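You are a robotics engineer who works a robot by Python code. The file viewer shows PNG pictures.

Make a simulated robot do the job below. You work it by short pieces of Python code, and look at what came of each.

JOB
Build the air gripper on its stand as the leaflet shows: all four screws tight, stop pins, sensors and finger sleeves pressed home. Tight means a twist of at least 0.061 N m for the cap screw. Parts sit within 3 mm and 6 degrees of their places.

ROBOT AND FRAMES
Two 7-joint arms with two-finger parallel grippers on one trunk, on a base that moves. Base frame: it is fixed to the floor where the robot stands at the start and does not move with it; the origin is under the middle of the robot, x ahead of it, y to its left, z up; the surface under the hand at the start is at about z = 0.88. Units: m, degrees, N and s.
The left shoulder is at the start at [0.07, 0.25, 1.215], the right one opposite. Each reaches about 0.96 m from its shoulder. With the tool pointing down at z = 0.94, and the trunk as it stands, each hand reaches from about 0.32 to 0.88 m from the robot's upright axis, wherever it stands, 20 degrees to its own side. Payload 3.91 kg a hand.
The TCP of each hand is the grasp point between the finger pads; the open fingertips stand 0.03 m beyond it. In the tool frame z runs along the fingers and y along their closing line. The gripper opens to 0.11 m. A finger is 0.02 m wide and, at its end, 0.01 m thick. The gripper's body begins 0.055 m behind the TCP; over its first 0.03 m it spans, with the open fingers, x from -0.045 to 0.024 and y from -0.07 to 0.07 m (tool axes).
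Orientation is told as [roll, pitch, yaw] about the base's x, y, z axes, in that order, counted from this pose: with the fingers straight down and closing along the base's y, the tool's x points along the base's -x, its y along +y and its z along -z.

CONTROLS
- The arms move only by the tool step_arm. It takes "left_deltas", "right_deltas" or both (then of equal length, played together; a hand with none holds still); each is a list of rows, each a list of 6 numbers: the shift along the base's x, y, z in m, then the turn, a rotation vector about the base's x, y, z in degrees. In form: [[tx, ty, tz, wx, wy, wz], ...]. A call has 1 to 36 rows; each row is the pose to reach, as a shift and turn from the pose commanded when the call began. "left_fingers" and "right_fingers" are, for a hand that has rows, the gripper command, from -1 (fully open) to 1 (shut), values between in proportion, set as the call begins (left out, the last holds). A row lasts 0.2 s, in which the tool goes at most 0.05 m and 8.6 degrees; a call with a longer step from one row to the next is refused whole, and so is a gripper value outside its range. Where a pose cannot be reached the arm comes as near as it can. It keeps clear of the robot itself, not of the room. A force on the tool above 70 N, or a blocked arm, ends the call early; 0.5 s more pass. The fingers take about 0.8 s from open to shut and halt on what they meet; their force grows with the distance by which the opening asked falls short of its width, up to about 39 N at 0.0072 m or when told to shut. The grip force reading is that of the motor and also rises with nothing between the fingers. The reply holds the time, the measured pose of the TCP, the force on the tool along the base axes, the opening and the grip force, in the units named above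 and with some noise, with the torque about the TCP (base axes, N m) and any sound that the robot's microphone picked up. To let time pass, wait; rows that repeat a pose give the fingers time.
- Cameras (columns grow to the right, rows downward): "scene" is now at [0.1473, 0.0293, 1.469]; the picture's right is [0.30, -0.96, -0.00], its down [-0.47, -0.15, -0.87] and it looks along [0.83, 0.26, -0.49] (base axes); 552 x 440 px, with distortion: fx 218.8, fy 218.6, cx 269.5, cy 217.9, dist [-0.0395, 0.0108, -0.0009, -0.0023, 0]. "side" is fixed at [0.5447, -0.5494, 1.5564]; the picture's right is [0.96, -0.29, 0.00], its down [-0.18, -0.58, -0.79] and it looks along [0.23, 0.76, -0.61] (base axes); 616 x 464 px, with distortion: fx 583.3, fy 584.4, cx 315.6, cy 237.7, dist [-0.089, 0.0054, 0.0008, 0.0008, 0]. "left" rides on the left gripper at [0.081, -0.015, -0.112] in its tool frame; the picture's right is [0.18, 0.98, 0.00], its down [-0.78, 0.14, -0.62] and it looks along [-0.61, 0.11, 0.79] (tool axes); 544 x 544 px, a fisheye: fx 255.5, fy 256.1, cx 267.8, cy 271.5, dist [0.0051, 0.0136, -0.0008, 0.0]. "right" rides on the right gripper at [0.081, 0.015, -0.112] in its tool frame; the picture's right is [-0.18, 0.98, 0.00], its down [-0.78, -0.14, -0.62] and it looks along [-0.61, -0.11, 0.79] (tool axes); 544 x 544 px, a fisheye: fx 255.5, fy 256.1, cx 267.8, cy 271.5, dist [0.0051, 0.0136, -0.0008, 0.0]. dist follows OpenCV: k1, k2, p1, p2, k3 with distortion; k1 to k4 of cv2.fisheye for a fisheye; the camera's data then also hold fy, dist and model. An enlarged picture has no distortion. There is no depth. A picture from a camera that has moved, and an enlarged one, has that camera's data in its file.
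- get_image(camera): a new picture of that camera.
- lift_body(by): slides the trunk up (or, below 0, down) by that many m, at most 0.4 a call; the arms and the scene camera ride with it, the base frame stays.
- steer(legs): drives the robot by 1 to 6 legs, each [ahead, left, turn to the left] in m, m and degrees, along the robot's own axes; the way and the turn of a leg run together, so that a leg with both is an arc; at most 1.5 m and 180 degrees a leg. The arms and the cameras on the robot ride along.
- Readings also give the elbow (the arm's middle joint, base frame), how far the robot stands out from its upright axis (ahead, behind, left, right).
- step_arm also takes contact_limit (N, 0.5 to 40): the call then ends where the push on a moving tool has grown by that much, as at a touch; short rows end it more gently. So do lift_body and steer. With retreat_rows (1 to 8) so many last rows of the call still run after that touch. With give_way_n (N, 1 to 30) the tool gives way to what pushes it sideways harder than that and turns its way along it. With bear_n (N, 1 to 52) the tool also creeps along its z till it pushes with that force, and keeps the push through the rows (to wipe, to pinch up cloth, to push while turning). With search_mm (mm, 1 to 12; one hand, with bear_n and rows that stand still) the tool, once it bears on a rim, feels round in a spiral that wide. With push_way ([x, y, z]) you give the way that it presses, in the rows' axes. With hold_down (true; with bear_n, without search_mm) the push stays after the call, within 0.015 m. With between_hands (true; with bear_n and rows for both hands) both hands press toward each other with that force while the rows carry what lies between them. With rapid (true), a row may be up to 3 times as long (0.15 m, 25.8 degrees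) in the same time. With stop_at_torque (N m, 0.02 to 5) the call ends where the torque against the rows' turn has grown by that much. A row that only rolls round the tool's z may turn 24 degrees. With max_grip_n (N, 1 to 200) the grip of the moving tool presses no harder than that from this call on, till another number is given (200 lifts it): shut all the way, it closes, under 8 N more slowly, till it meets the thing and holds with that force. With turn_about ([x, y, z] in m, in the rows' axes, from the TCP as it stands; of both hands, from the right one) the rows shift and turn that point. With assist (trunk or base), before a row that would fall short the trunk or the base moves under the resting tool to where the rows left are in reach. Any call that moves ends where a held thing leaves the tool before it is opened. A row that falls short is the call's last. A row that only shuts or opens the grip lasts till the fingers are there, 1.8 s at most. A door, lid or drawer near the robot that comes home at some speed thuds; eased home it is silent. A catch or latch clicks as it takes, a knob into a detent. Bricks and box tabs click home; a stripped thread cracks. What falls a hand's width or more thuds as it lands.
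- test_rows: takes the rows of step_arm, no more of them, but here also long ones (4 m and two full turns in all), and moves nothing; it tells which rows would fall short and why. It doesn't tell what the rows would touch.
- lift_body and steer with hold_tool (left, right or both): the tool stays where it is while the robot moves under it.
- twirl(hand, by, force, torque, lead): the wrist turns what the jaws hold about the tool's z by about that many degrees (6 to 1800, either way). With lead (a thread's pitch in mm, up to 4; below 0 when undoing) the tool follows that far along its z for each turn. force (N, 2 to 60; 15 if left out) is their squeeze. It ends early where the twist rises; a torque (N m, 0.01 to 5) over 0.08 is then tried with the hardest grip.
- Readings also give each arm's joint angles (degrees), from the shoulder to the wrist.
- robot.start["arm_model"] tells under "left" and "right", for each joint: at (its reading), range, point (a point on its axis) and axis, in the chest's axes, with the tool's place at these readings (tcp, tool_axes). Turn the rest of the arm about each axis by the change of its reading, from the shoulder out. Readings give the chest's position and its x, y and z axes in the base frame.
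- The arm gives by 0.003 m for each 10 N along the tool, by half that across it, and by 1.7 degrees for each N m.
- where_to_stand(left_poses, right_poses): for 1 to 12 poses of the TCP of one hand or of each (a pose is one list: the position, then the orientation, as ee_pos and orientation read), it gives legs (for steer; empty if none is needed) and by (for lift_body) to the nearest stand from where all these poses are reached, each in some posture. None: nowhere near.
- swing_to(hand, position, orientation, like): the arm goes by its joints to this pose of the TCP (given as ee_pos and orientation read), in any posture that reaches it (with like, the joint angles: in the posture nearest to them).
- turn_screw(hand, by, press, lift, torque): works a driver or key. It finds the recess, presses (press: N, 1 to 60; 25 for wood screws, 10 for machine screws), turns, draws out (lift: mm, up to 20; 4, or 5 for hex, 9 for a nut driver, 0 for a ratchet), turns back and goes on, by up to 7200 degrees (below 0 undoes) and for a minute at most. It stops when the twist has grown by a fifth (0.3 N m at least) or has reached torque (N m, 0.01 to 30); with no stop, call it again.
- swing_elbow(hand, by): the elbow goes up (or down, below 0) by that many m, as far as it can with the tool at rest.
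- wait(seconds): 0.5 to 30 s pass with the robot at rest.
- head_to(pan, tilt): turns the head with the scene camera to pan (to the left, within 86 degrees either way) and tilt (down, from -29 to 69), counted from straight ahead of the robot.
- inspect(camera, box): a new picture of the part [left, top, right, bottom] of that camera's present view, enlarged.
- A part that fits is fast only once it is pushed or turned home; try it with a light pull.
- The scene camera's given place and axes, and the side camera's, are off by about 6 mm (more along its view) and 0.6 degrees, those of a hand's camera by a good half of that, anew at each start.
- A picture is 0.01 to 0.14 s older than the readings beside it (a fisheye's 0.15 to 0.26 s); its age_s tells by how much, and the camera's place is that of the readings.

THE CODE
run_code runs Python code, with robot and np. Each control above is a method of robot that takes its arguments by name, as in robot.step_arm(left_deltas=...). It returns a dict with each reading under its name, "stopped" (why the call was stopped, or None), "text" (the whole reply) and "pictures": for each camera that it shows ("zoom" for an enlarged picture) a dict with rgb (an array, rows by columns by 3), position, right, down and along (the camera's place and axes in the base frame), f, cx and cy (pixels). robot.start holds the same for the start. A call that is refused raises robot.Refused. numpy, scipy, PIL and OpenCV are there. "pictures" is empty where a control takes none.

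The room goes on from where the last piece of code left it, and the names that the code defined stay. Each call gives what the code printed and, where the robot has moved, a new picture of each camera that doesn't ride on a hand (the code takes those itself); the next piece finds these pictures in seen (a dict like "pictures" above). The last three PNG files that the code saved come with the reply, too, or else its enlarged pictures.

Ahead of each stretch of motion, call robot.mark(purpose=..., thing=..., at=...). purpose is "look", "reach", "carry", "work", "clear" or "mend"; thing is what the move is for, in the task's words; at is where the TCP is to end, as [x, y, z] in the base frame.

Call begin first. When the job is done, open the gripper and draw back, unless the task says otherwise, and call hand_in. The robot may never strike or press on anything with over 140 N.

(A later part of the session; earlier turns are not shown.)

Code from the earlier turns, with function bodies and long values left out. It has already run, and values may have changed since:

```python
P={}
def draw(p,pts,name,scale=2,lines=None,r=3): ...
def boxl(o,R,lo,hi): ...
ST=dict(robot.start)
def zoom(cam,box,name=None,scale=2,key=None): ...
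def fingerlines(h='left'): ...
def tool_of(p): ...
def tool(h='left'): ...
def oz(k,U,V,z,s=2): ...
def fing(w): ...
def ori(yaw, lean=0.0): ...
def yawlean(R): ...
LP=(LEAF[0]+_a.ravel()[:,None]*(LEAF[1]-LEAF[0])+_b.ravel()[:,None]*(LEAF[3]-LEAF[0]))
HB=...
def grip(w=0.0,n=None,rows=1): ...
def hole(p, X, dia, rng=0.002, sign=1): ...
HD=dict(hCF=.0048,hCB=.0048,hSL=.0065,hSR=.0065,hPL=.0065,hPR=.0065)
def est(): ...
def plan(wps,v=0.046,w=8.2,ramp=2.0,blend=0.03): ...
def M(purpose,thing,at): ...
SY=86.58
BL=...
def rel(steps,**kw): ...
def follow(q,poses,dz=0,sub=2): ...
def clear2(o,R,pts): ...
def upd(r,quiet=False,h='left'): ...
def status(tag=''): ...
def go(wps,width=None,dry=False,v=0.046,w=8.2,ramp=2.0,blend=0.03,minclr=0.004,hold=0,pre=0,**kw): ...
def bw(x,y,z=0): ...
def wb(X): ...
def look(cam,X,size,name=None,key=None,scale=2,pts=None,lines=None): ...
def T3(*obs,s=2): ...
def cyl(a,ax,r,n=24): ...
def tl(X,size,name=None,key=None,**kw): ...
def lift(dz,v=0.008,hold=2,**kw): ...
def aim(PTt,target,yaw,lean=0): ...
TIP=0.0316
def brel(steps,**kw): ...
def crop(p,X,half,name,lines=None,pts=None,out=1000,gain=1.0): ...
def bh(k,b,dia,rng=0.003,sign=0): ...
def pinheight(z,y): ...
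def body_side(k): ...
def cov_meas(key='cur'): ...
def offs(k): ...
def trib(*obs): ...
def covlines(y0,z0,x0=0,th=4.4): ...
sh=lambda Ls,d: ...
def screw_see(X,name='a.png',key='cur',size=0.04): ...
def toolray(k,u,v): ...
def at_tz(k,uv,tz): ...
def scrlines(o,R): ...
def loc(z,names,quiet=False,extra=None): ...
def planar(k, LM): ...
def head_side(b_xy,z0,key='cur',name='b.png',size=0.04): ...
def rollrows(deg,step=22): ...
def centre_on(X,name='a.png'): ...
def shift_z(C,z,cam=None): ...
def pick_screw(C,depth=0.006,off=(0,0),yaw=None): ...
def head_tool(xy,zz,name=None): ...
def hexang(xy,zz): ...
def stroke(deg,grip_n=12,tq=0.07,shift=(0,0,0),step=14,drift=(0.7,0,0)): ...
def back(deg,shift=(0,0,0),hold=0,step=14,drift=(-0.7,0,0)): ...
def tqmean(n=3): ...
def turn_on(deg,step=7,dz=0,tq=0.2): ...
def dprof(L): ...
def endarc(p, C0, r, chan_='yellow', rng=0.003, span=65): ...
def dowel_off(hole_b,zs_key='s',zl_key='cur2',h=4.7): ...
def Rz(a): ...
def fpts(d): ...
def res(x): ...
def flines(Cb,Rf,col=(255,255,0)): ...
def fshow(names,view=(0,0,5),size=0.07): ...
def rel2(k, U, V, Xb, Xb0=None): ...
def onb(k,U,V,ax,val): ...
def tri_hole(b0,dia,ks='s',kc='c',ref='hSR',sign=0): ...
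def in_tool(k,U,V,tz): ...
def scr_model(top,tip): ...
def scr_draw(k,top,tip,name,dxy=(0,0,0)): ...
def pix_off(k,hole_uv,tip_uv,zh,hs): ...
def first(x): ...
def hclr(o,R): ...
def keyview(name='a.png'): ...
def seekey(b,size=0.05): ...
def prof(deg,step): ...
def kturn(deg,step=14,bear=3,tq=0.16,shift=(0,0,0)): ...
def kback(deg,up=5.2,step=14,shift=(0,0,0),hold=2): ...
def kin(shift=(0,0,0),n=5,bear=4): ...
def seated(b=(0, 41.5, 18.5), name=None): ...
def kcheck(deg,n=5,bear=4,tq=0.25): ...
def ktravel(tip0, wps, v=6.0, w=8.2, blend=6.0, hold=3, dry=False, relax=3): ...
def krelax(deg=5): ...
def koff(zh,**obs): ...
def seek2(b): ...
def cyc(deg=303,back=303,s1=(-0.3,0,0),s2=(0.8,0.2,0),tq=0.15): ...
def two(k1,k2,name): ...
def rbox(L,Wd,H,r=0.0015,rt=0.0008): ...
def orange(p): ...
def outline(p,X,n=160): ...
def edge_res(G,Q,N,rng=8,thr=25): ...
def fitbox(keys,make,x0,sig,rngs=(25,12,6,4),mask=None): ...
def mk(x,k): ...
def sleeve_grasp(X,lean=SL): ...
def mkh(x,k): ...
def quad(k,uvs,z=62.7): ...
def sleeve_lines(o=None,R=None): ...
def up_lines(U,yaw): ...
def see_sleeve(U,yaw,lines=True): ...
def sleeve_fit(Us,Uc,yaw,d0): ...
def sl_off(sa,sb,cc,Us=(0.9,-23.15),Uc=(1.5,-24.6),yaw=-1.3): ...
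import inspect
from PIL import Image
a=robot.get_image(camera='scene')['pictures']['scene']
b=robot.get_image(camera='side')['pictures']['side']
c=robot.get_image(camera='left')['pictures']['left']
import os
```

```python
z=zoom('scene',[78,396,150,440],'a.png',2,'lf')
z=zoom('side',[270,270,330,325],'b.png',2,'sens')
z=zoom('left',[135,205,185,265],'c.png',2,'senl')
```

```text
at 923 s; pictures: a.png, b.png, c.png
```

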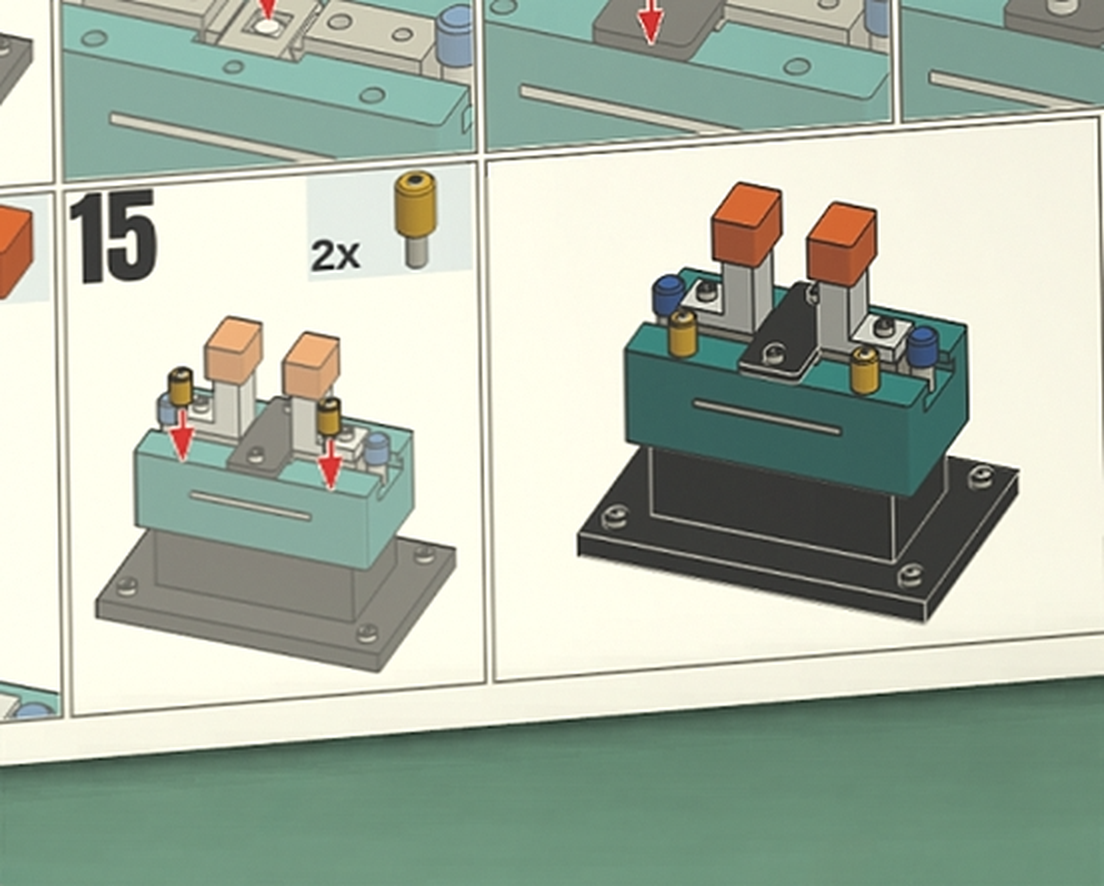

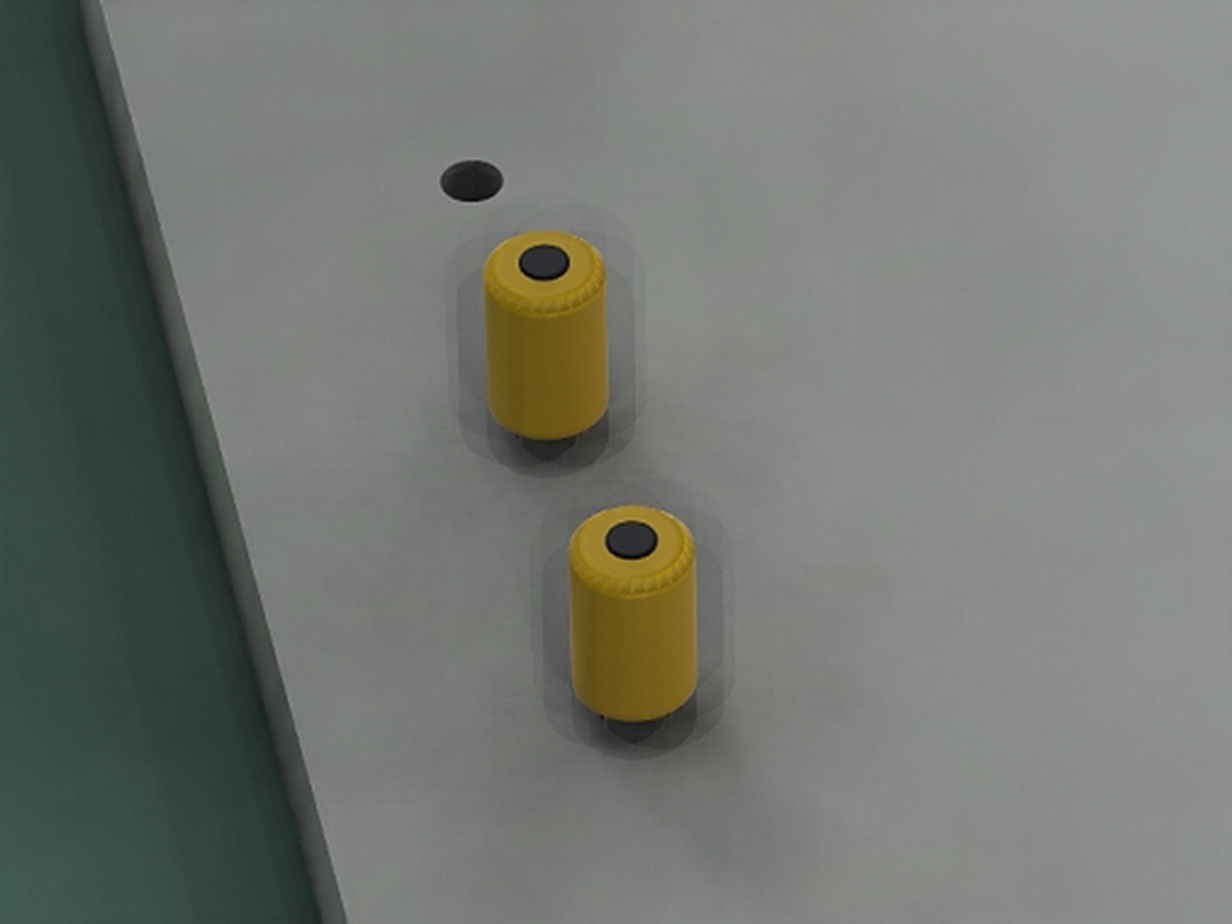

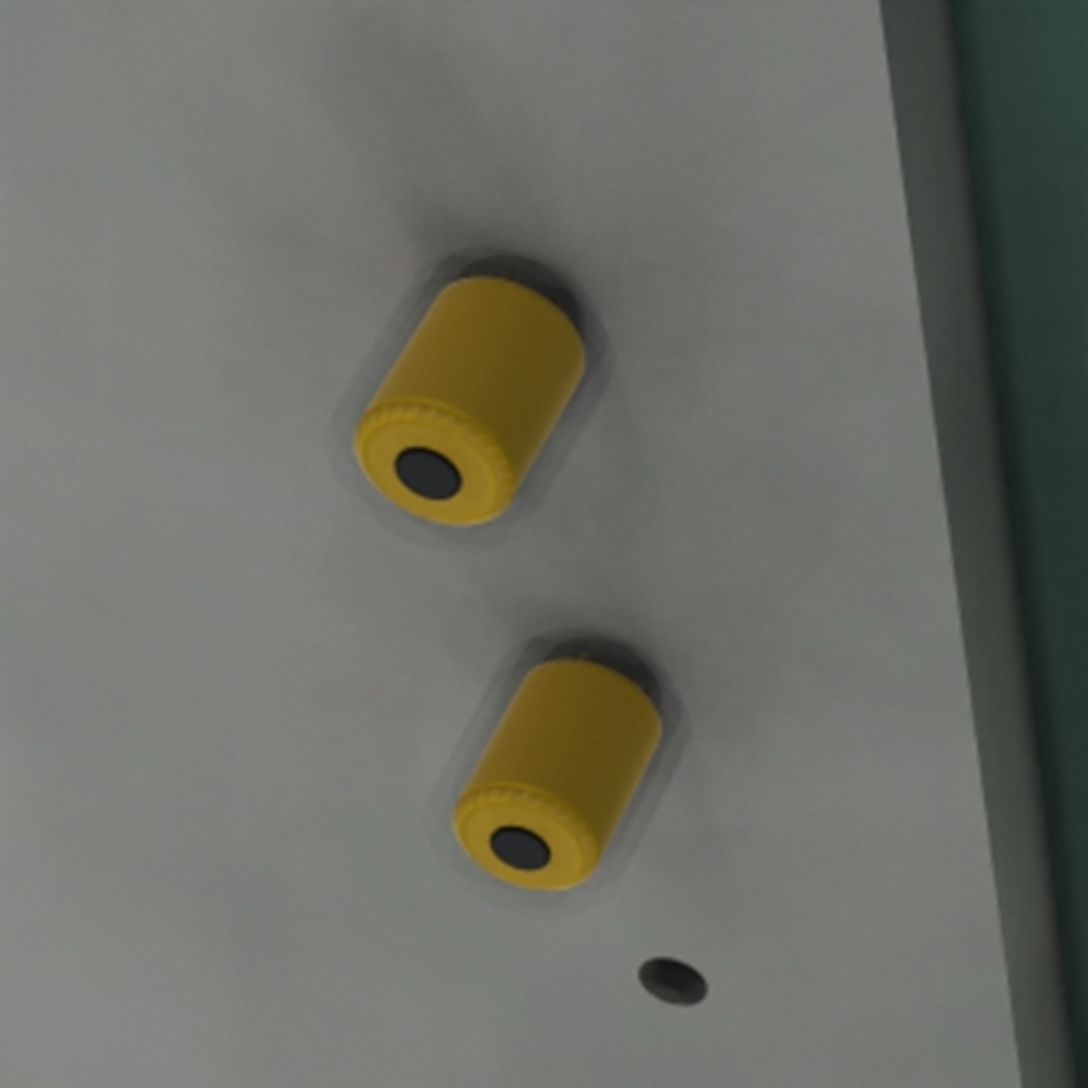

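```python
S1=T3(('sens',632,539),('senl',427,473)); S2=T3(('sens',544,262),('senl',520,848))
print(S1,S2)
S1=np.array(S1[0] if isinstance(S1,tuple) else S1); S2=np.array(S2[0] if isinstance(S2,tuple) else S2)
# diameter
for k,(a,b),S in (('sens',((569,552),(696,552)),S1),('senl',((356,435),(516,490)),S1)):
    print(k,np.linalg.norm(oz(k,*a,S[2]-0.002)-oz(k,*b,S[2]-0.002))*1e3)
PTs=np.array([-0.004,0,TIP-0.013])
for nm,X,yw in (('pick1',S1,SY),('pick2',S2,SY),('R',bw(-22.4,-41.9,20),SY-90),('L',bw(-22.4,41.9,20),SY-90),('Lup',bw(-22.4,41.9,60),SY-90)):
    o=aim(PTs,X,yw,9); R=ori(yw,9)
    o0,R0c=tool(); y0,l0=yawlean(R0c)
    poses=[(o0+(o-o0)*t,ori(y0+(yw-y0)*t,9)) for t in np.linspace(0,1,25)]
    f=follow(ST['left_joint angles'],poses)
    print(nm,o.round(4),clear2(o,R,f[-1][1]).round(3),f[-1][0].round(0))
print(LP.min(0),LP.max(0),len(LP))
```

```text
(array([0.7188, 0.0993, 0.9159]), [np.float64(0.08), np.float64(0.08)]) (array([0.721 , 0.1389, 0.9162]), [np.float64(0.13), np.float64(0.13)])
sens 11.98904914201183
senl 11.99969943443872
pick1 [0.7184 0.0924 0.9337] [0.045 0.085 0.177 0.556] [  84.   45. -122.   94. -101.   63.  -18.]
pick2 [0.7206 0.1321 0.9339] [0.044 0.08  0.178 0.549] [  85.   49. -123.   95. -102.   62.  -21.]
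R [ 0.5376 -0.0249  1.0171] [0.098 0.096 0.379 0.385] [  95.   33. -128.  126. -118.   63.  -62.]
L [0.5426 0.0587 1.0171] [0.07  0.013 0.379 0.348] [  98.   47. -134.  132. -124.   62.  -68.]
Lup [0.5426 0.0587 1.0571] [0.099 0.023 0.379 0.33 ] [ 102.   49. -131.  135. -118.   65.  -71.]
[0.449 0.131 0.885] [0.6   0.558 1.143] 4800
at 923 s; pictures: none, as the robot has not moved
```

```python
o,R=tool(); y,l=yawlean(R)
up=o+np.array([0,-0.002,0.038])
M('clear','right finger sleeve',up)
upd(robot.step_arm(left_deltas=[[0,0,-0.0008,0,0,0]]*2,left_fingers=fing(0.042),max_grip_n=200))
go([(up,y,l)],v=0.02,ramp=1.5)
g1=aim(PTs,S1+[0,-0.0005,0],SY,9)
M('reach','sensor',g1)
go([(np.array([0.66,0.045,1.105]),SY,9),(g1+[0,0,0.085],SY,9),(g1+[0,0,0.022],SY,9)],width=0.030,v=0.036,ramp=2.5,blend=0.04,hold=4)
z=look('left',S1-[0,0,0.004],0.06,'a.png','cur',lines=fingerlines()+[cyl(S1,[0,0,1],0.0025)])
look('side',S1+[0,0,0.01],0.08,'b.png','s')
look('side',bw(0,0,25),0.16,'c.png','s2')
```

```text
t 923.8  | pos [ 0.5682 -0.0126  1.0689] F [0.5, -0.1, -0.9] mean None T [0.0, 0.03, 0.02] w 0.0415 g 0.2
t 925.4  | pos [ 0.5669 -0.0149  1.1086] F [-0.4, 0.8, 0.2] mean None T [-0.05, -0.02, 0.0] w 0.0415 g 0.0
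  tool [ 0.5675 -0.016   1.1071] tipz 1.0775 yaw 85.50 lean 9.02 side -0.01 clr [0.153 0.122 0.322] J [  98   38 -113  122  -93   80    8]
t 928.5  | pos [0.7176 0.0941 0.9549] F [0.1, 0.3, -0.3] mean [0.03, -0.22, -0.27] T [0.01, 0.01, 0.0] w 0.0297 g 0.1
  tool [0.7198 0.0924 0.9556] tipz 0.9260 yaw 86.71 lean 8.95 side -0.08 clr [0.053 0.085 0.176] J [  85   46 -120   96 -101   65  -18]
   miss mm [ 1.41  0.5  -0.04]
at 929 s; pictures: scene, side, a.png, b.png, c.png
```

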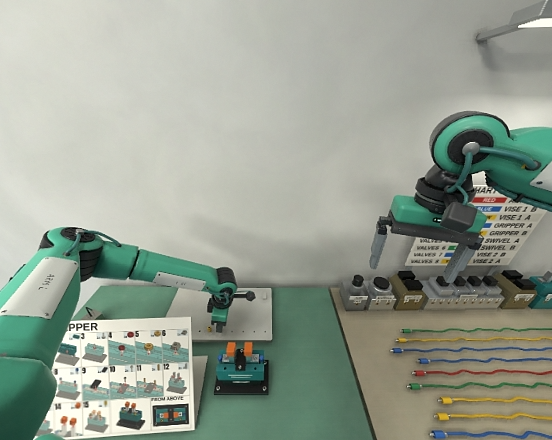

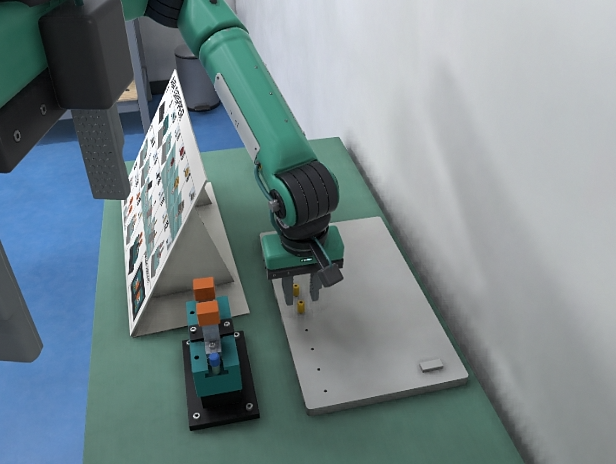

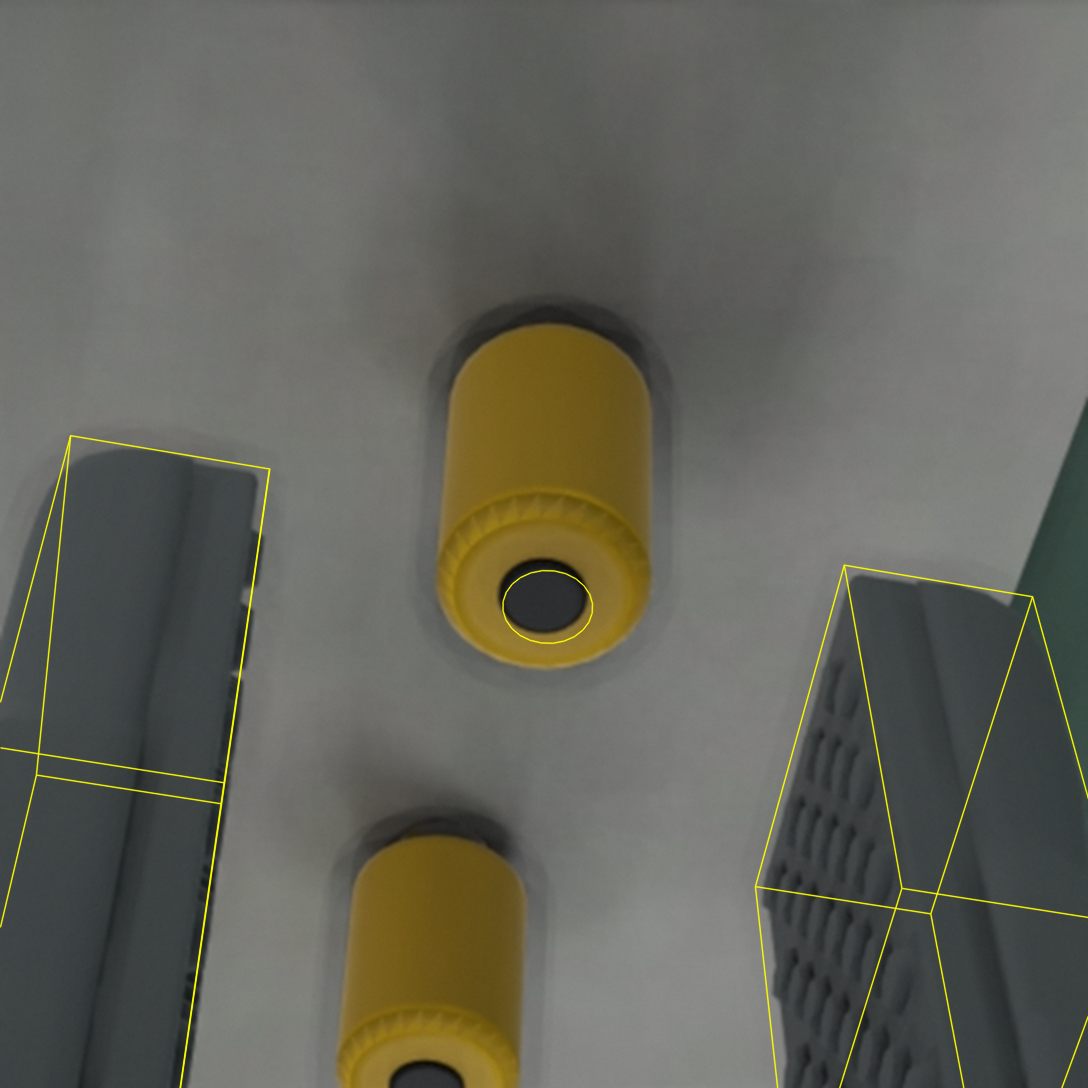

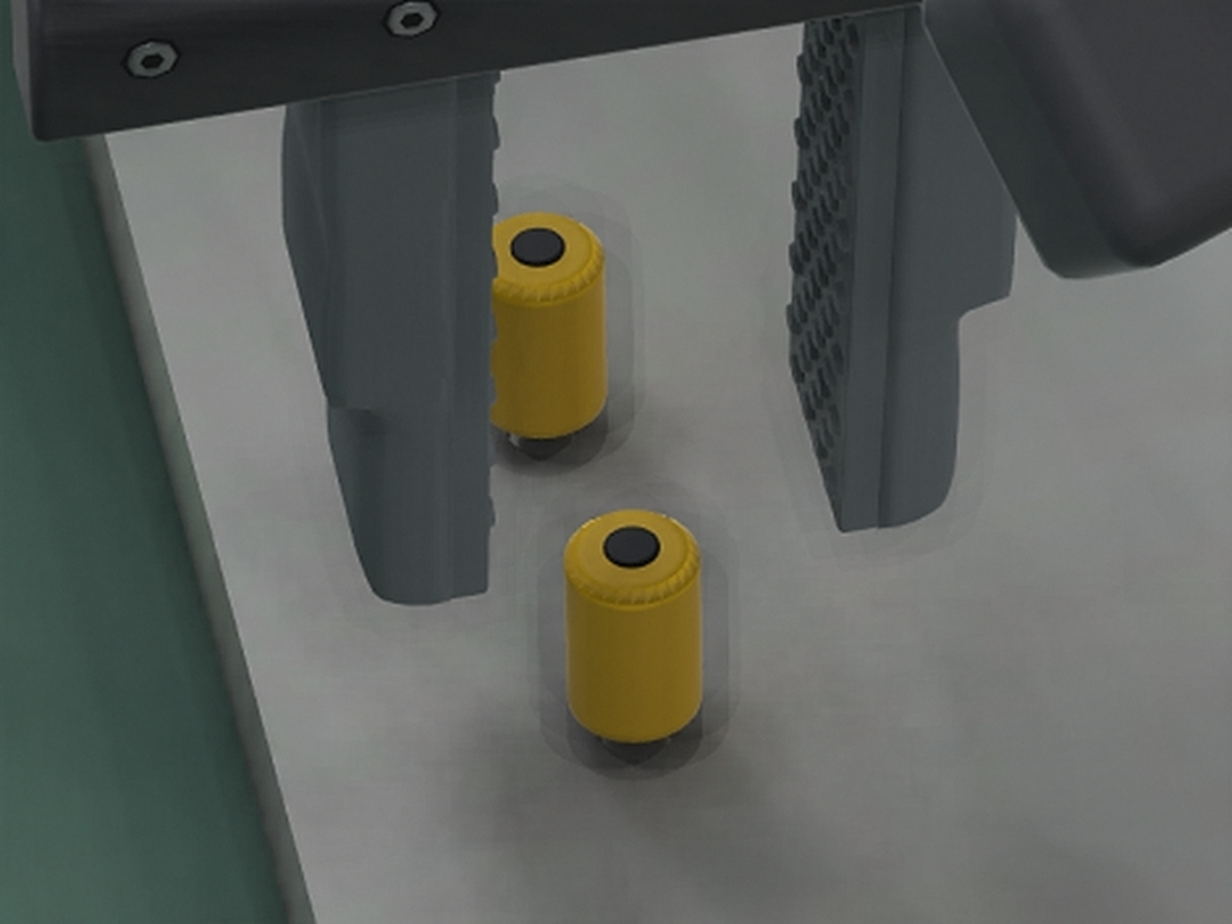

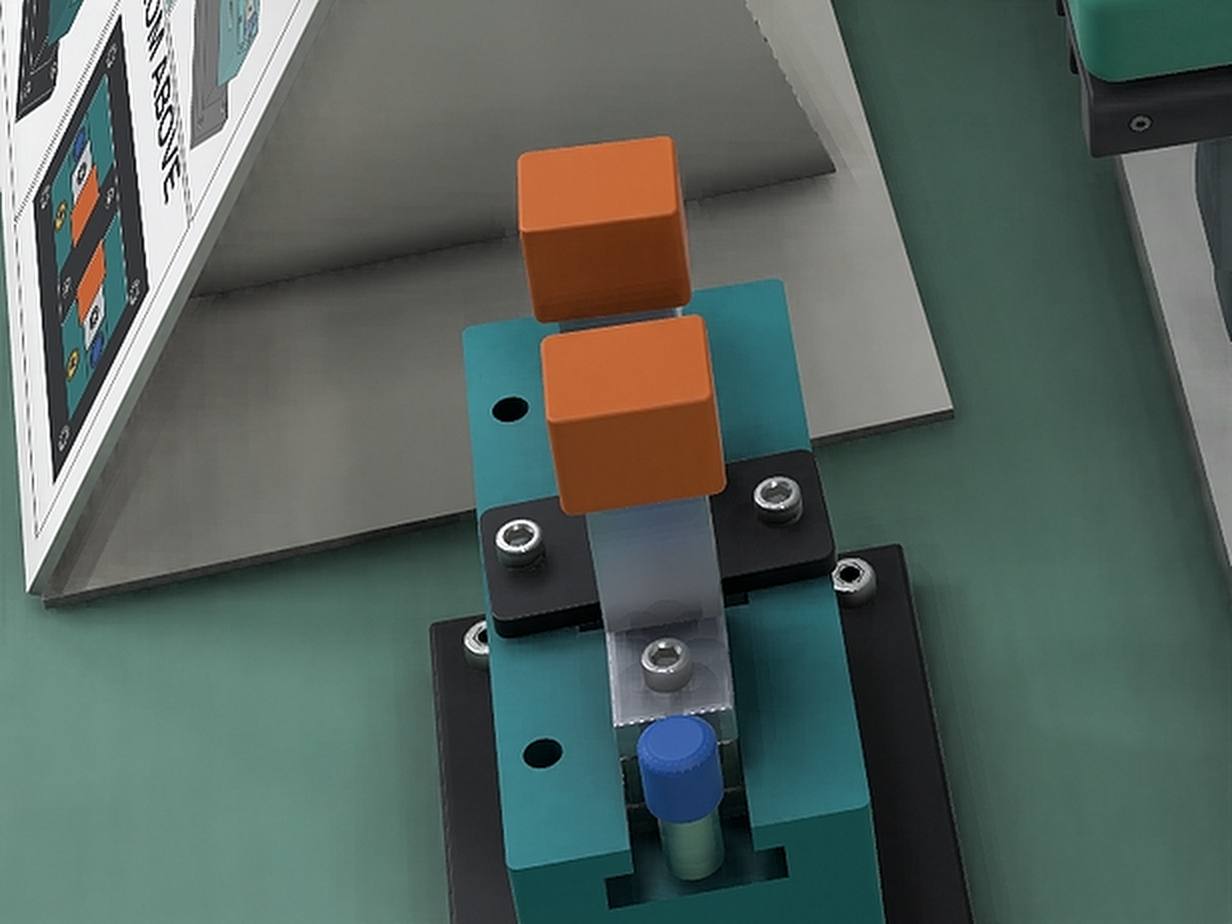

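```python
X,d,s=hole(P['cur'],S1,0.0047,0.002,sign=1); print(X,d,s, oz('cur',545,597,S1[2]))
# reference pictures of the free holes
for nm in ('hSR','hSL'):
    look('side',bw(*(BL[nm]*1e3)),0.06,None,'s_'+nm); look('scene',bw(*(BL[nm]*1e3)),0.06,None,'c_'+nm)
    print(nm,bh('s_'+nm,BL[nm]*1e3,HD[nm],sign=1),bh('c_'+nm,BL[nm]*1e3,HD[nm],sign=1))
Xs=oz('cur',545,597,S1[2])
g1=aim(PTs,Xs,SY,9)
M('reach','sensor',g1)
go([(g1,SY,9)],v=0.010,ramp=2,hold=3)
z=look('left',S1-[0,0,0.004],0.05,'a.png','cur',lines=fingerlines())
o,R=tool(); X,d,s=hole(P['cur'],Xs,0.0047,0.003,sign=1); print('top in tool',((X-o)@R*1e3).round(2),d,s)
```

```text
[0.7192 0.0986 0.9159] 0.00507226295720582 13.514551088363953 [0.719  0.0986 0.9159]
hSR (array([-22.4 , -42.23,   0.  ]), np.float64(6.55), np.float64(14.9)) (array([-21.76, -43.16,   0.  ]), np.float64(6.54), np.float64(11.1))
hSL (array([-22.21,  41.84,   0.  ]), np.float64(6.53), np.float64(15.3)) (array([-21.53,  40.85,   0.  ]), np.float64(6.53), np.float64(11.7))
t 930.2  | pos [0.7158 0.0923 0.9343] F [0.1, 0.4, 0.6] mean [0.39, -0.22, 0.5] T [-0.01, -0.01, -0.02] w 0.0297 g 0.1
  tool [0.7182 0.0917 0.9338] tipz 0.9042 yaw 86.78 lean 8.95 side -0.18 clr [0.044 0.084 0.178] J [  83   45 -120   94 -102   64  -18]
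   miss mm [-0.37 -0.08  0.13]
top in tool [-4.14 -0.29 18.75] 0.00510696200609426 13.330863497499982
at 930 s; pictures: scene, side, a.png
```

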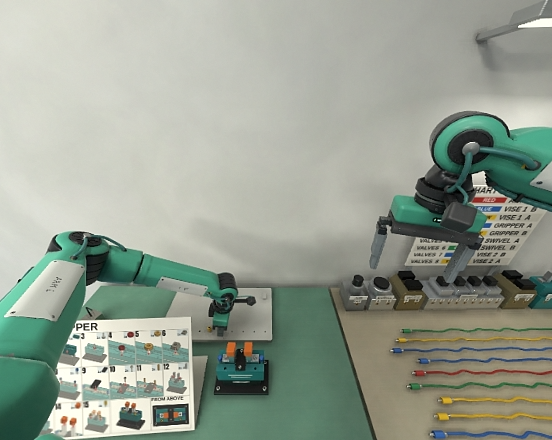

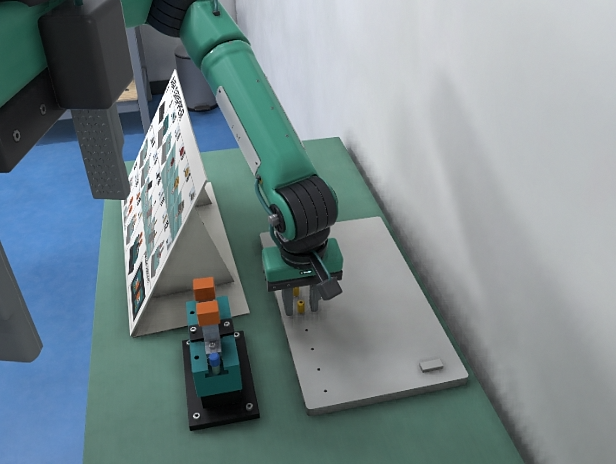

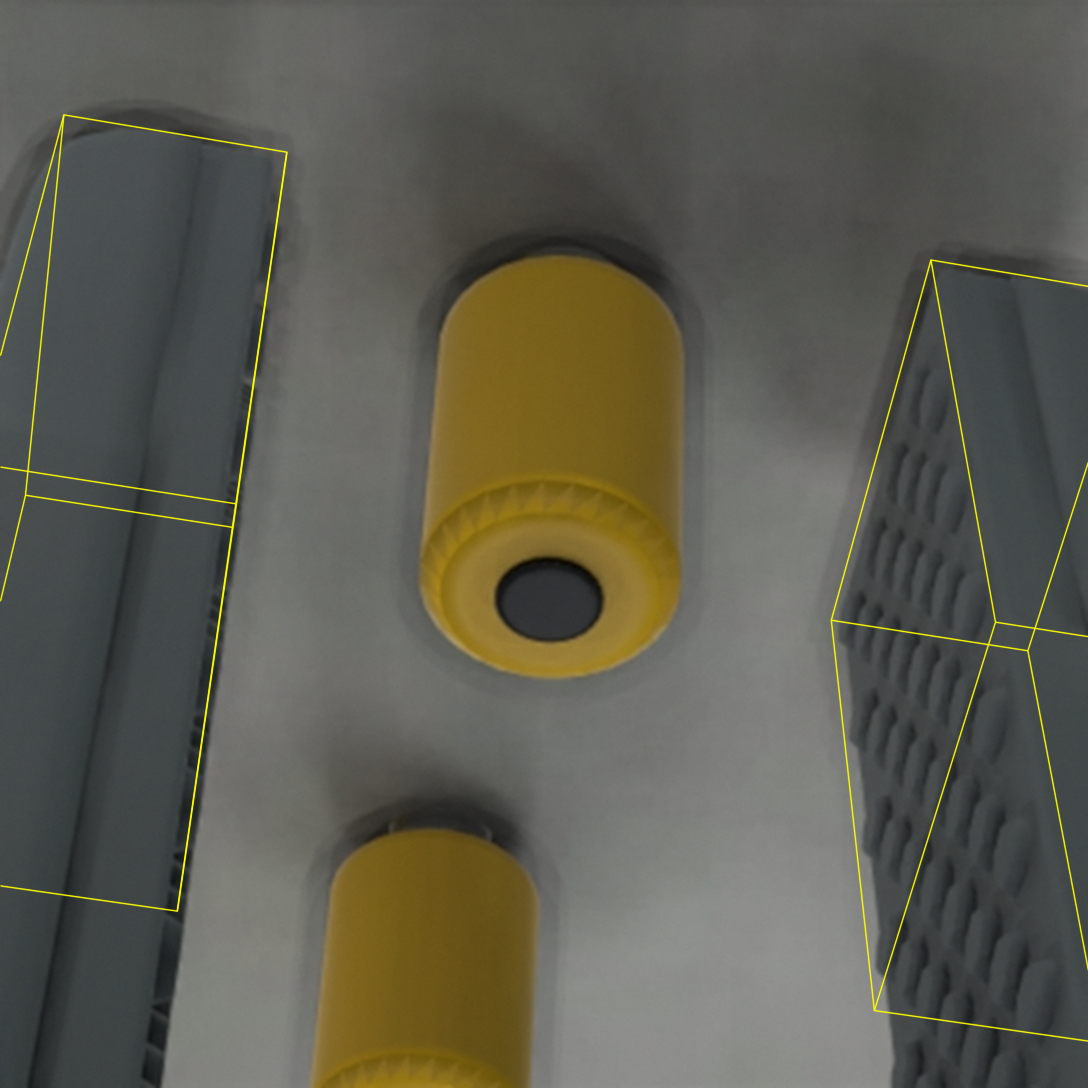

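```python
grip(0,30)
o,R=tool()
M('carry','sensor',aim(PTs,bw(-22.4,-41.9,38),SY-90,9))
lift(0.022,v=0.007,hold=3)
tl([0,0,0.032],0.05,'a.png','cur')
o,R=tool()
look('side',o+R@np.array([0,0,0.032]),0.06,'b.png','s')
```

```text
t 931.3  | pos [0.7163 0.0926 0.9341] F [-0.9, 0.1, -0.1] mean [-0.04, 0.15, 0.04] T [-0.01, 0.0, -0.01] w 0.0104 g 28.4
  tool [0.7174 0.0926 0.9333] tipz 0.9037 yaw 86.46 lean 8.97 side 0.13 clr [0.043 0.084 0.178] J [  83   45 -120   94 -102   64  -19]
t 933.2  | pos [0.716  0.0918 0.9556] F [0.2, -0.6, 0.7] mean [0.16, 0.21, -0.2] T [0.0, 0.03, 0.04] w 0.0104 g 28.0
  tool [0.7173 0.0905 0.9541] tipz 0.9245 yaw 86.32 lean 8.78 side 0.20 clr [0.051 0.084 0.178] J [  85   46 -120   96 -102   66  -19]
   miss mm [-0.1  -2.09 -1.2 ]
at 933 s; pictures: scene, side, a.png, b.png
```

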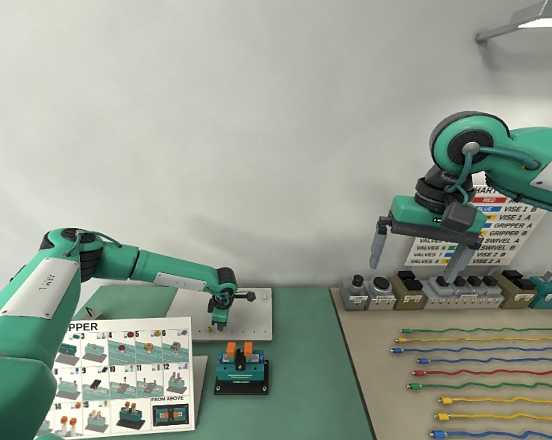

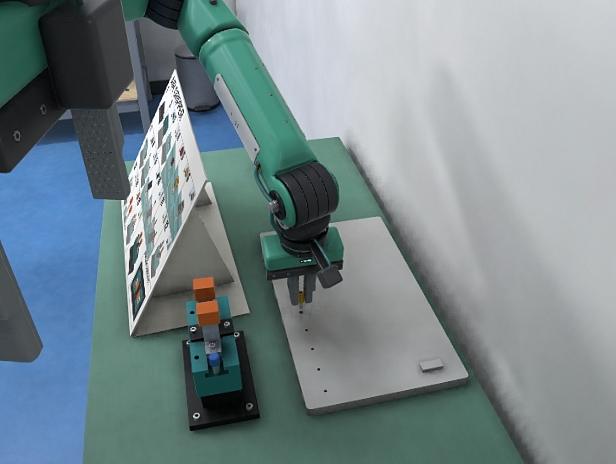

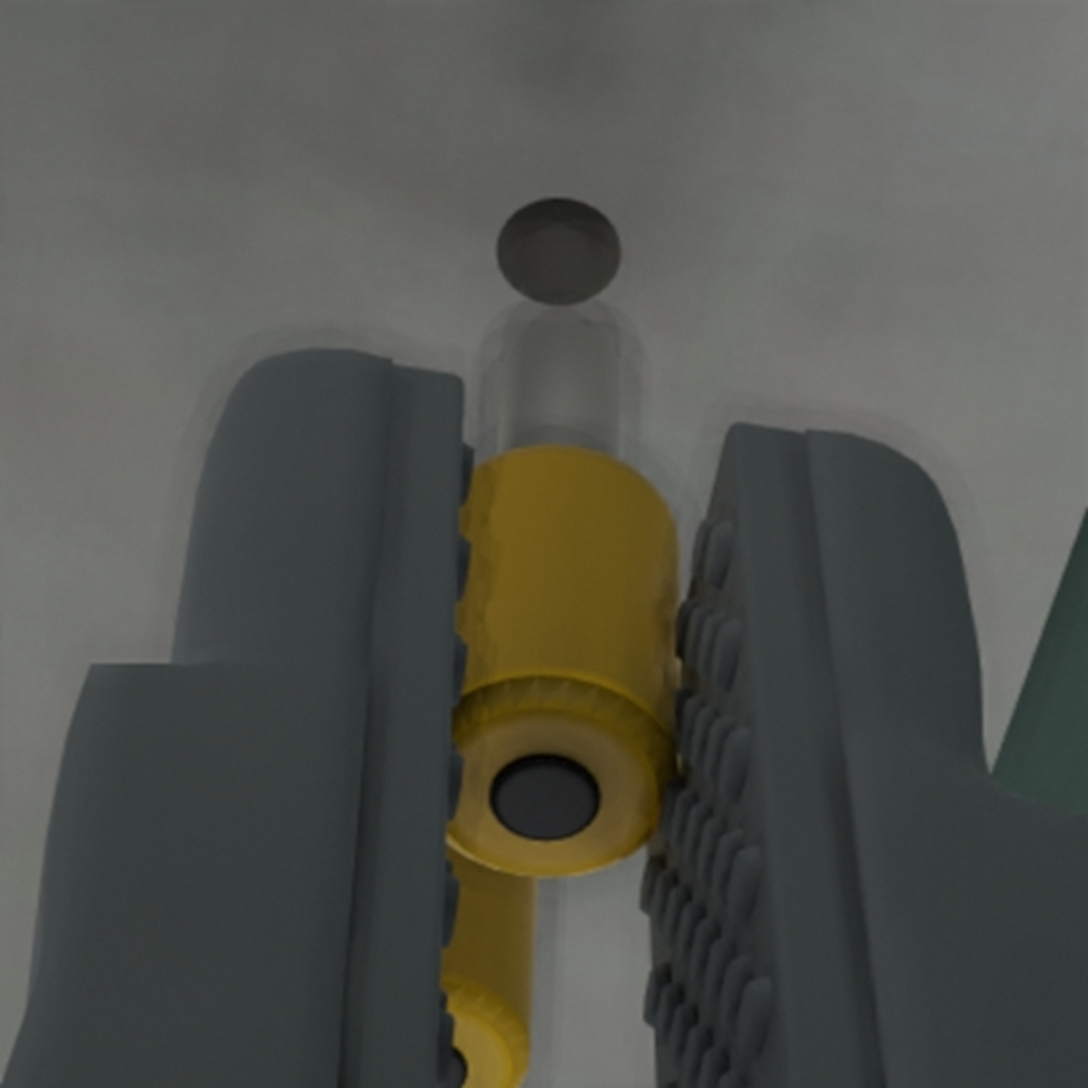

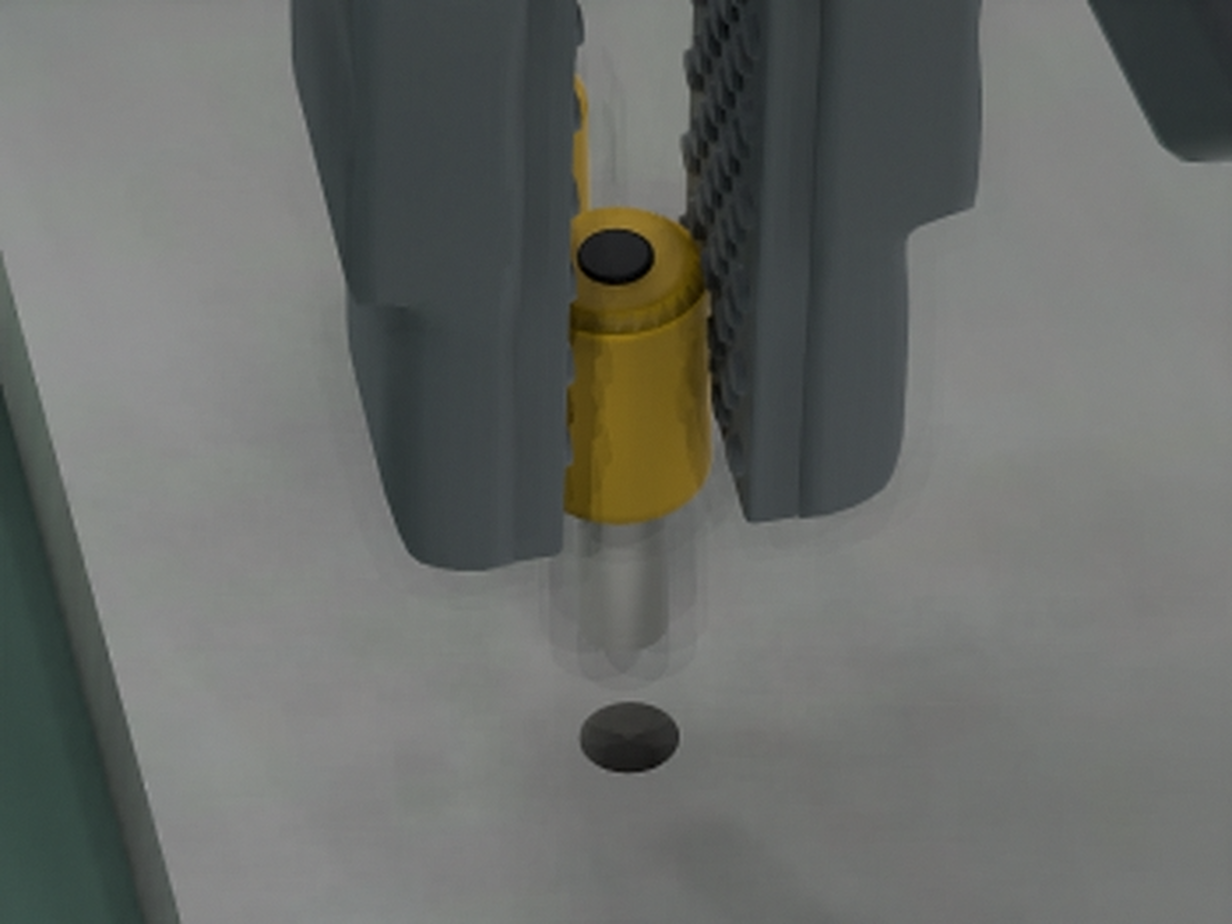

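```python
def sen_lines(top,ax,HL=0.0182,SL=0.013):
    ax=np.array(ax,float)
    return [cyl(top,ax,0.0025),cyl(top+ax*0.002,ax,0.006),cyl(top+ax*HL,ax,0.006),(cyl(top+ax*(HL+SL),ax,0.003),(0,255,255))]
o,R=tool()
top=o+R@np.array([-0.00414,0,0.01875]); 
X,d,s=hole(P['cur'],top,0.005,0.002,sign=1); print(((X-o)@R*1e3).round(2),d,s)
Xs_,d,s=hole(P['s'],top,0.005,0.003,sign=1); print(Xs_-X,d,s)
crop(P['cur'],X-[0,0,0.017],170,'a.png',lines=sen_lines(X,[0,0,-1]),gain=1.3)
crop(P['s'],Xs_-[0,0,0.017],150,'b.png',lines=sen_lines(Xs_,[0,0,-1]),gain=1.3)
# obstacle points on the assembly (body frame mm)
def boxpts(lo,hi,st=2.0):
    g=[np.linspace(a,b,max(2,int((b-a)/st)+1)) for a,b in zip(lo,hi)]
    return np.array(np.meshgrid(*g)).reshape(3,-1).T
OB=np.vstack([boxpts((-13.5,13,45),(13.5,34.5,67)),boxpts((-13.5,-34.5,45),(13.5,-13,67)),boxpts((-10.5,16,0),(10.5,31,45)),boxpts((-10.5,-31,0),(10.5,-16,45)),
  boxpts((-10.5,16,0),(10.5,52,13)),boxpts((-10.5,-52,0),(10.5,-16,13)),boxpts((-6.5,52,0),(6.5,65,17)),boxpts((-6.5,-65,0),(6.5,-52,17)),boxpts((-30,-14,0),(30,14,10)),boxpts((-5,35,0),(5,47,18)),boxpts((-5,-47,0),(5,-35,18))])
OBW=np.array([bw(*b) for b in OB])
def asm_clr(o,R,w=0.0104,held=True):
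    X=(OBW-o)@R
    bx=[([-.0105,-w/2-0.011,0.01],[.0105,w/2+0.011,0.032]),([-.012,-w/2-0.02,-0.055],[.012,w/2+0.02,0.015])]+HB[1:]
    if held: bx.append(([-0.008,-0.006,0.018],[0.005,0.006,0.05]))
    return min(np.linalg.norm(np.maximum(np.maximum(np.array(lo)-X,X-np.array(hi)),0),axis=1).min() for lo,hi in bx)
PTtop=(X-o)@R; AXt=R.T@np.array([0,0,-1.]); PTtip=PTtop+AXt*0.0312
print('tip in tool',PTtip*1e3,'axis',AXt)
LN=yawlean(R)[1]; YI=SY-90
tgt=aim(PTtip,bw(-22.4,-41.9,7),YI,LN)
wps=[(np.array([0.705,0.08,1.04]),SY-10,LN),(np.array([0.62,0.005,1.125]),YI+35,LN),(tgt+[-0.008,-0.004,0.085],YI,LN),(tgt+[-0.004,0,0.02],YI,LN),(tgt,YI,LN)]
rows,poses,q=plan(wps,0.026,7,3,0.03)
print(len(rows),[round(asm_clr(*p_)*1e3) for p_ in poses])
print('seated clr',asm_clr(aim(PTtip,bw(-22.4,-41.9,-13),YI,LN),ori(YI,LN),0.022,False))
go(wps,v=0.026,w=7,ramp=3,dry=True)
```

```text
[-4.27  0.16 18.77] 0.005104156314048284 11.899462065322808
[0.0009 0.0019 0.    ] 0.005147223229948862 12.041117436770165
tip in tool [ 0.4979  0.054  49.604 ] axis [ 0.1527 -0.0034  0.9883]
21 [66, 66, 63, 62, 66, 70, 66, 56, 52, 48, 46, 38, 30, 26, 25, 22, 8, 6, 4, 3, 2]
seated clr 0.0037201388322908565
rows 21 min clr arm/hand/wall [0.053 0.047 0.179] reach 0.545 joint margin [ 68.  60.  26.  12.  48.  39. 106.]
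every row is in reach
at 933 s; pictures: scene, side, a.png, b.png
```

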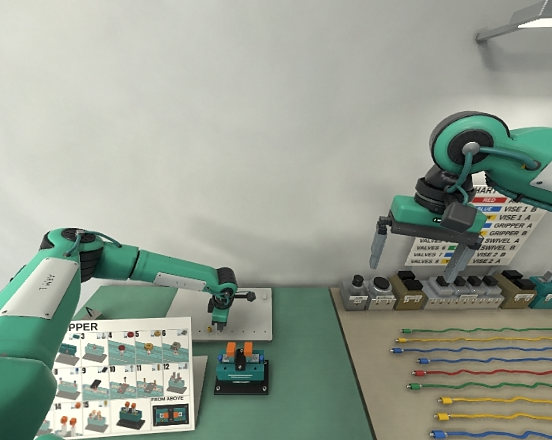

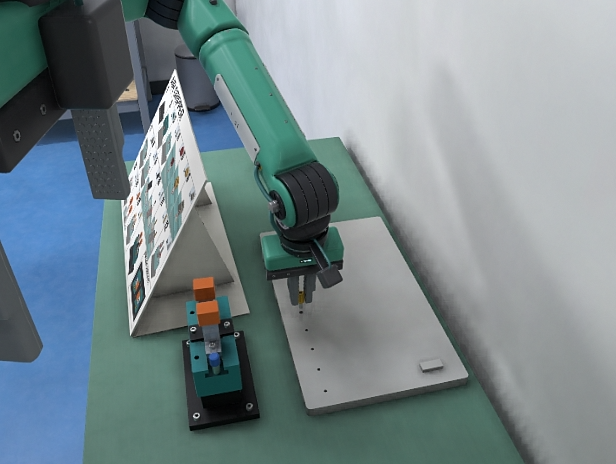

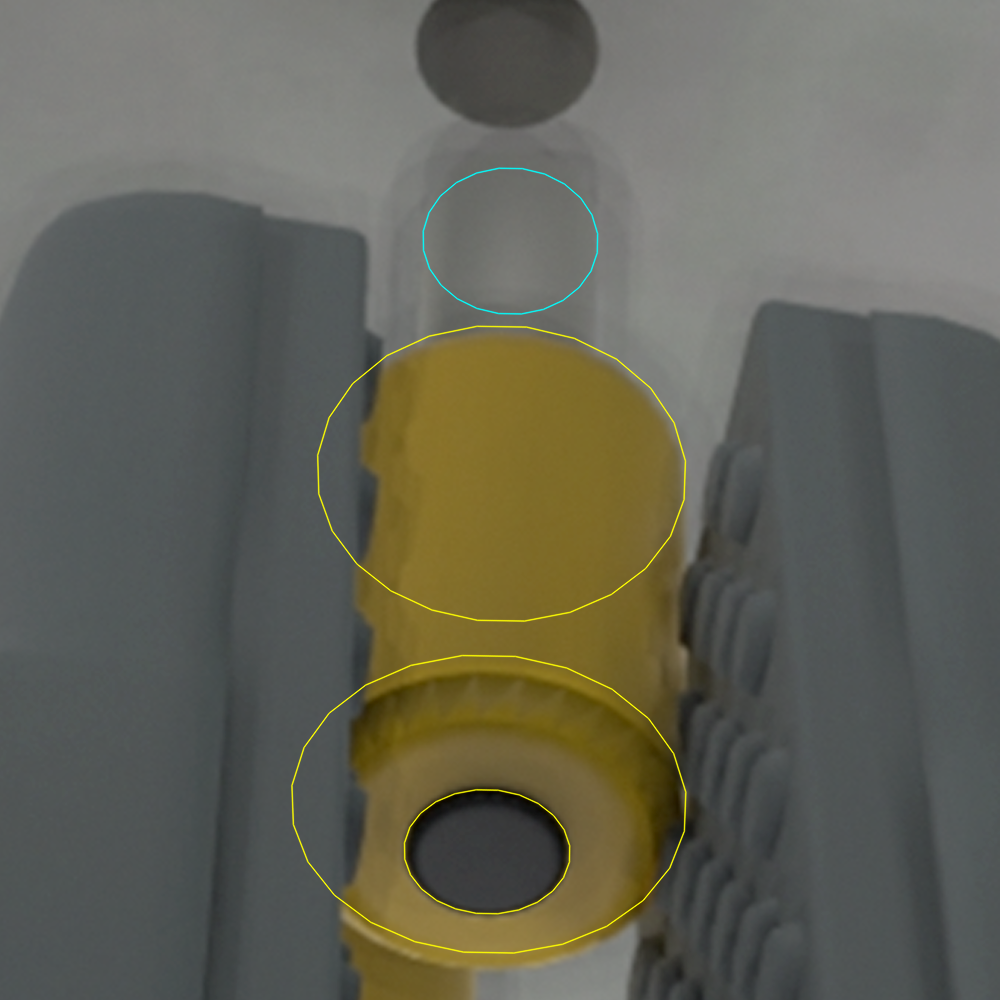

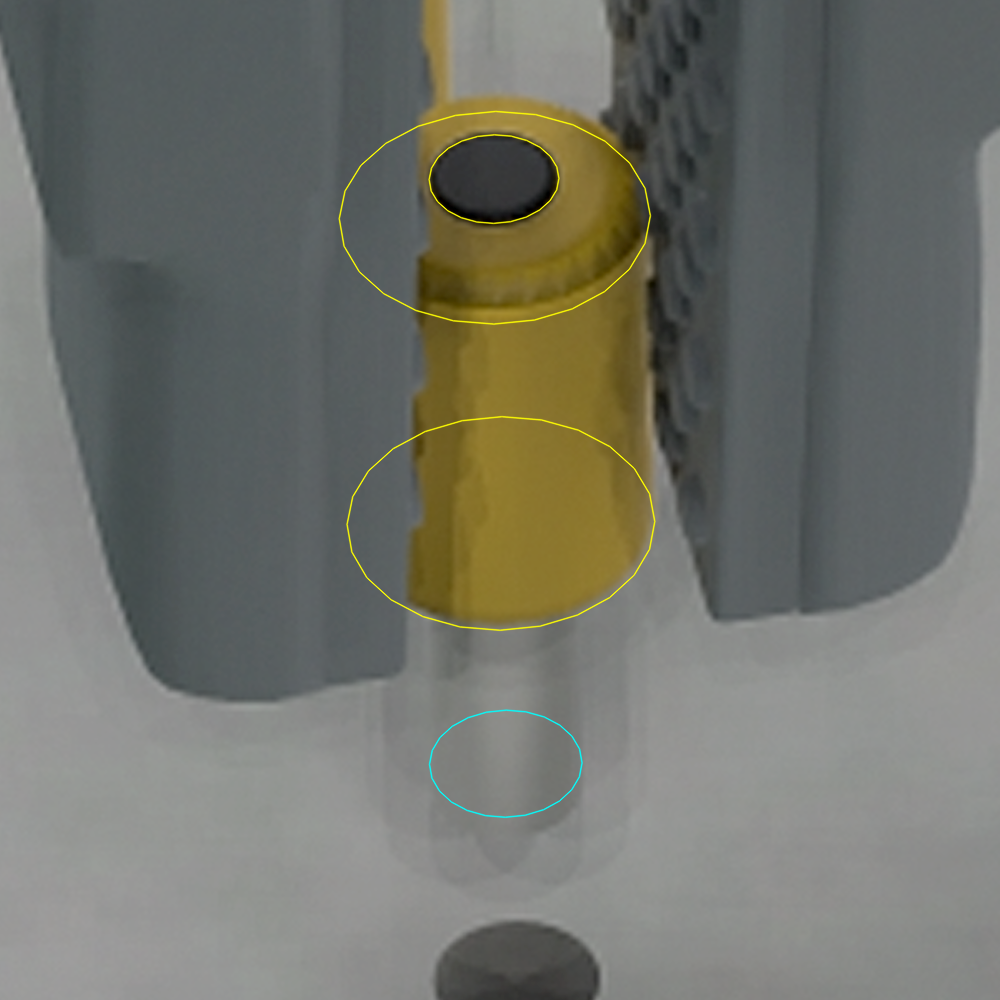

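```python
PTtip=PTtop+AXt*0.032
tgt=aim(PTtip,bw(-24.4,-41.9,6),YI,LN)
wps=[(np.array([0.705,0.08,1.04]),SY-10,LN),(np.array([0.62,0.005,1.125]),YI+35,LN),(tgt+[-0.010,-0.004,0.085],YI,LN),(tgt+[-0.010,0,0.016],YI,LN),(tgt,YI,LN)]
rows,poses,q=plan(wps[:],0.024,7,4,[0.03,0.03,0.03,0.01])
print(len(rows),[round(asm_clr(*p_)*1e3) for p_ in poses])
M('carry','sensor',tgt)
go(wps,v=0.024,w=7,ramp=4,blend=[0.03,0.03,0.03,0.01],hold=4)
def sen_see(nm):
    H=BL[nm]*1e3
    look('left',bw(*(H+[0,0,10])),0.06,None,'cur'); look('side',bw(*(H+[0,0,10])),0.06,None,'s'); look('scene',bw(*(H+[0,0,10])),0.06,None,'c')
    o,R=tool_of(P['cur']); top=o+R@PTtop; ax=R@AXt
    X,d,s=hole(P['cur'],top,0.005,0.002,sign=1); print('top in tool',((X-o)@R*1e3).round(2),round(s,1),'axis',ax.round(3))
    hb=bh('cur',H,HD[nm],0.004,sign=1); print('hole seen',hb,'tip',wb(X+ax*0.032).round(2),'tip-hole',(wb(X+ax*0.032)-hb[0]).round(2))
    draw(P['cur'],None,'a.png',2,sen_lines(X,ax,0.018,0.014)+[cyl(bw(*hb[0]),[0,0,1],0.00325)])
    draw(P['s'],None,'b.png',2); draw(P['c'],None,'c.png',2)
    return wb(X+ax*0.032)-hb[0]
dd=sen_see('hSR')
```

```text
22 [66, 67, 64, 62, 63, 67, 72, 61, 53, 50, 47, 43, 32, 26, 26, 24, 15, 13, 13, 10, 5, 4]
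rows 22 min clr arm/hand/wall [0.052 0.046 0.178] reach 0.546 joint margin [ 68.  59.  25.  12.  47.  39. 107.]
t 938.5  | pos [ 0.5356 -0.0241  1.0375] F [-0.6, 0.2, -0.2] mean [0.18, 0.12, -0.17] T [0.0, -0.02, -0.01] w 0.0104 g 27.6
  tool [ 0.5346 -0.0232  1.0367] tipz 1.0070 yaw -3.00 lean 8.97 side -0.33 clr [0.103 0.096 0.382] J [  93   36 -122  128 -117   69  -64]
   miss mm [-0.75  1.62  1.37]
top in tool [-4.27  0.17 18.77] 9.1 axis [ 0.003 -0.009 -1.   ]
hole seen (array([-21.61, -42.53,   0.  ]), np.float64(6.28), np.float64(5.0)) tip [-25.08 -40.55   7.4 ] tip-hole [-3.47  1.98  7.4 ]
at 939 s; pictures: scene, side, a.png, b.png, c.png
```

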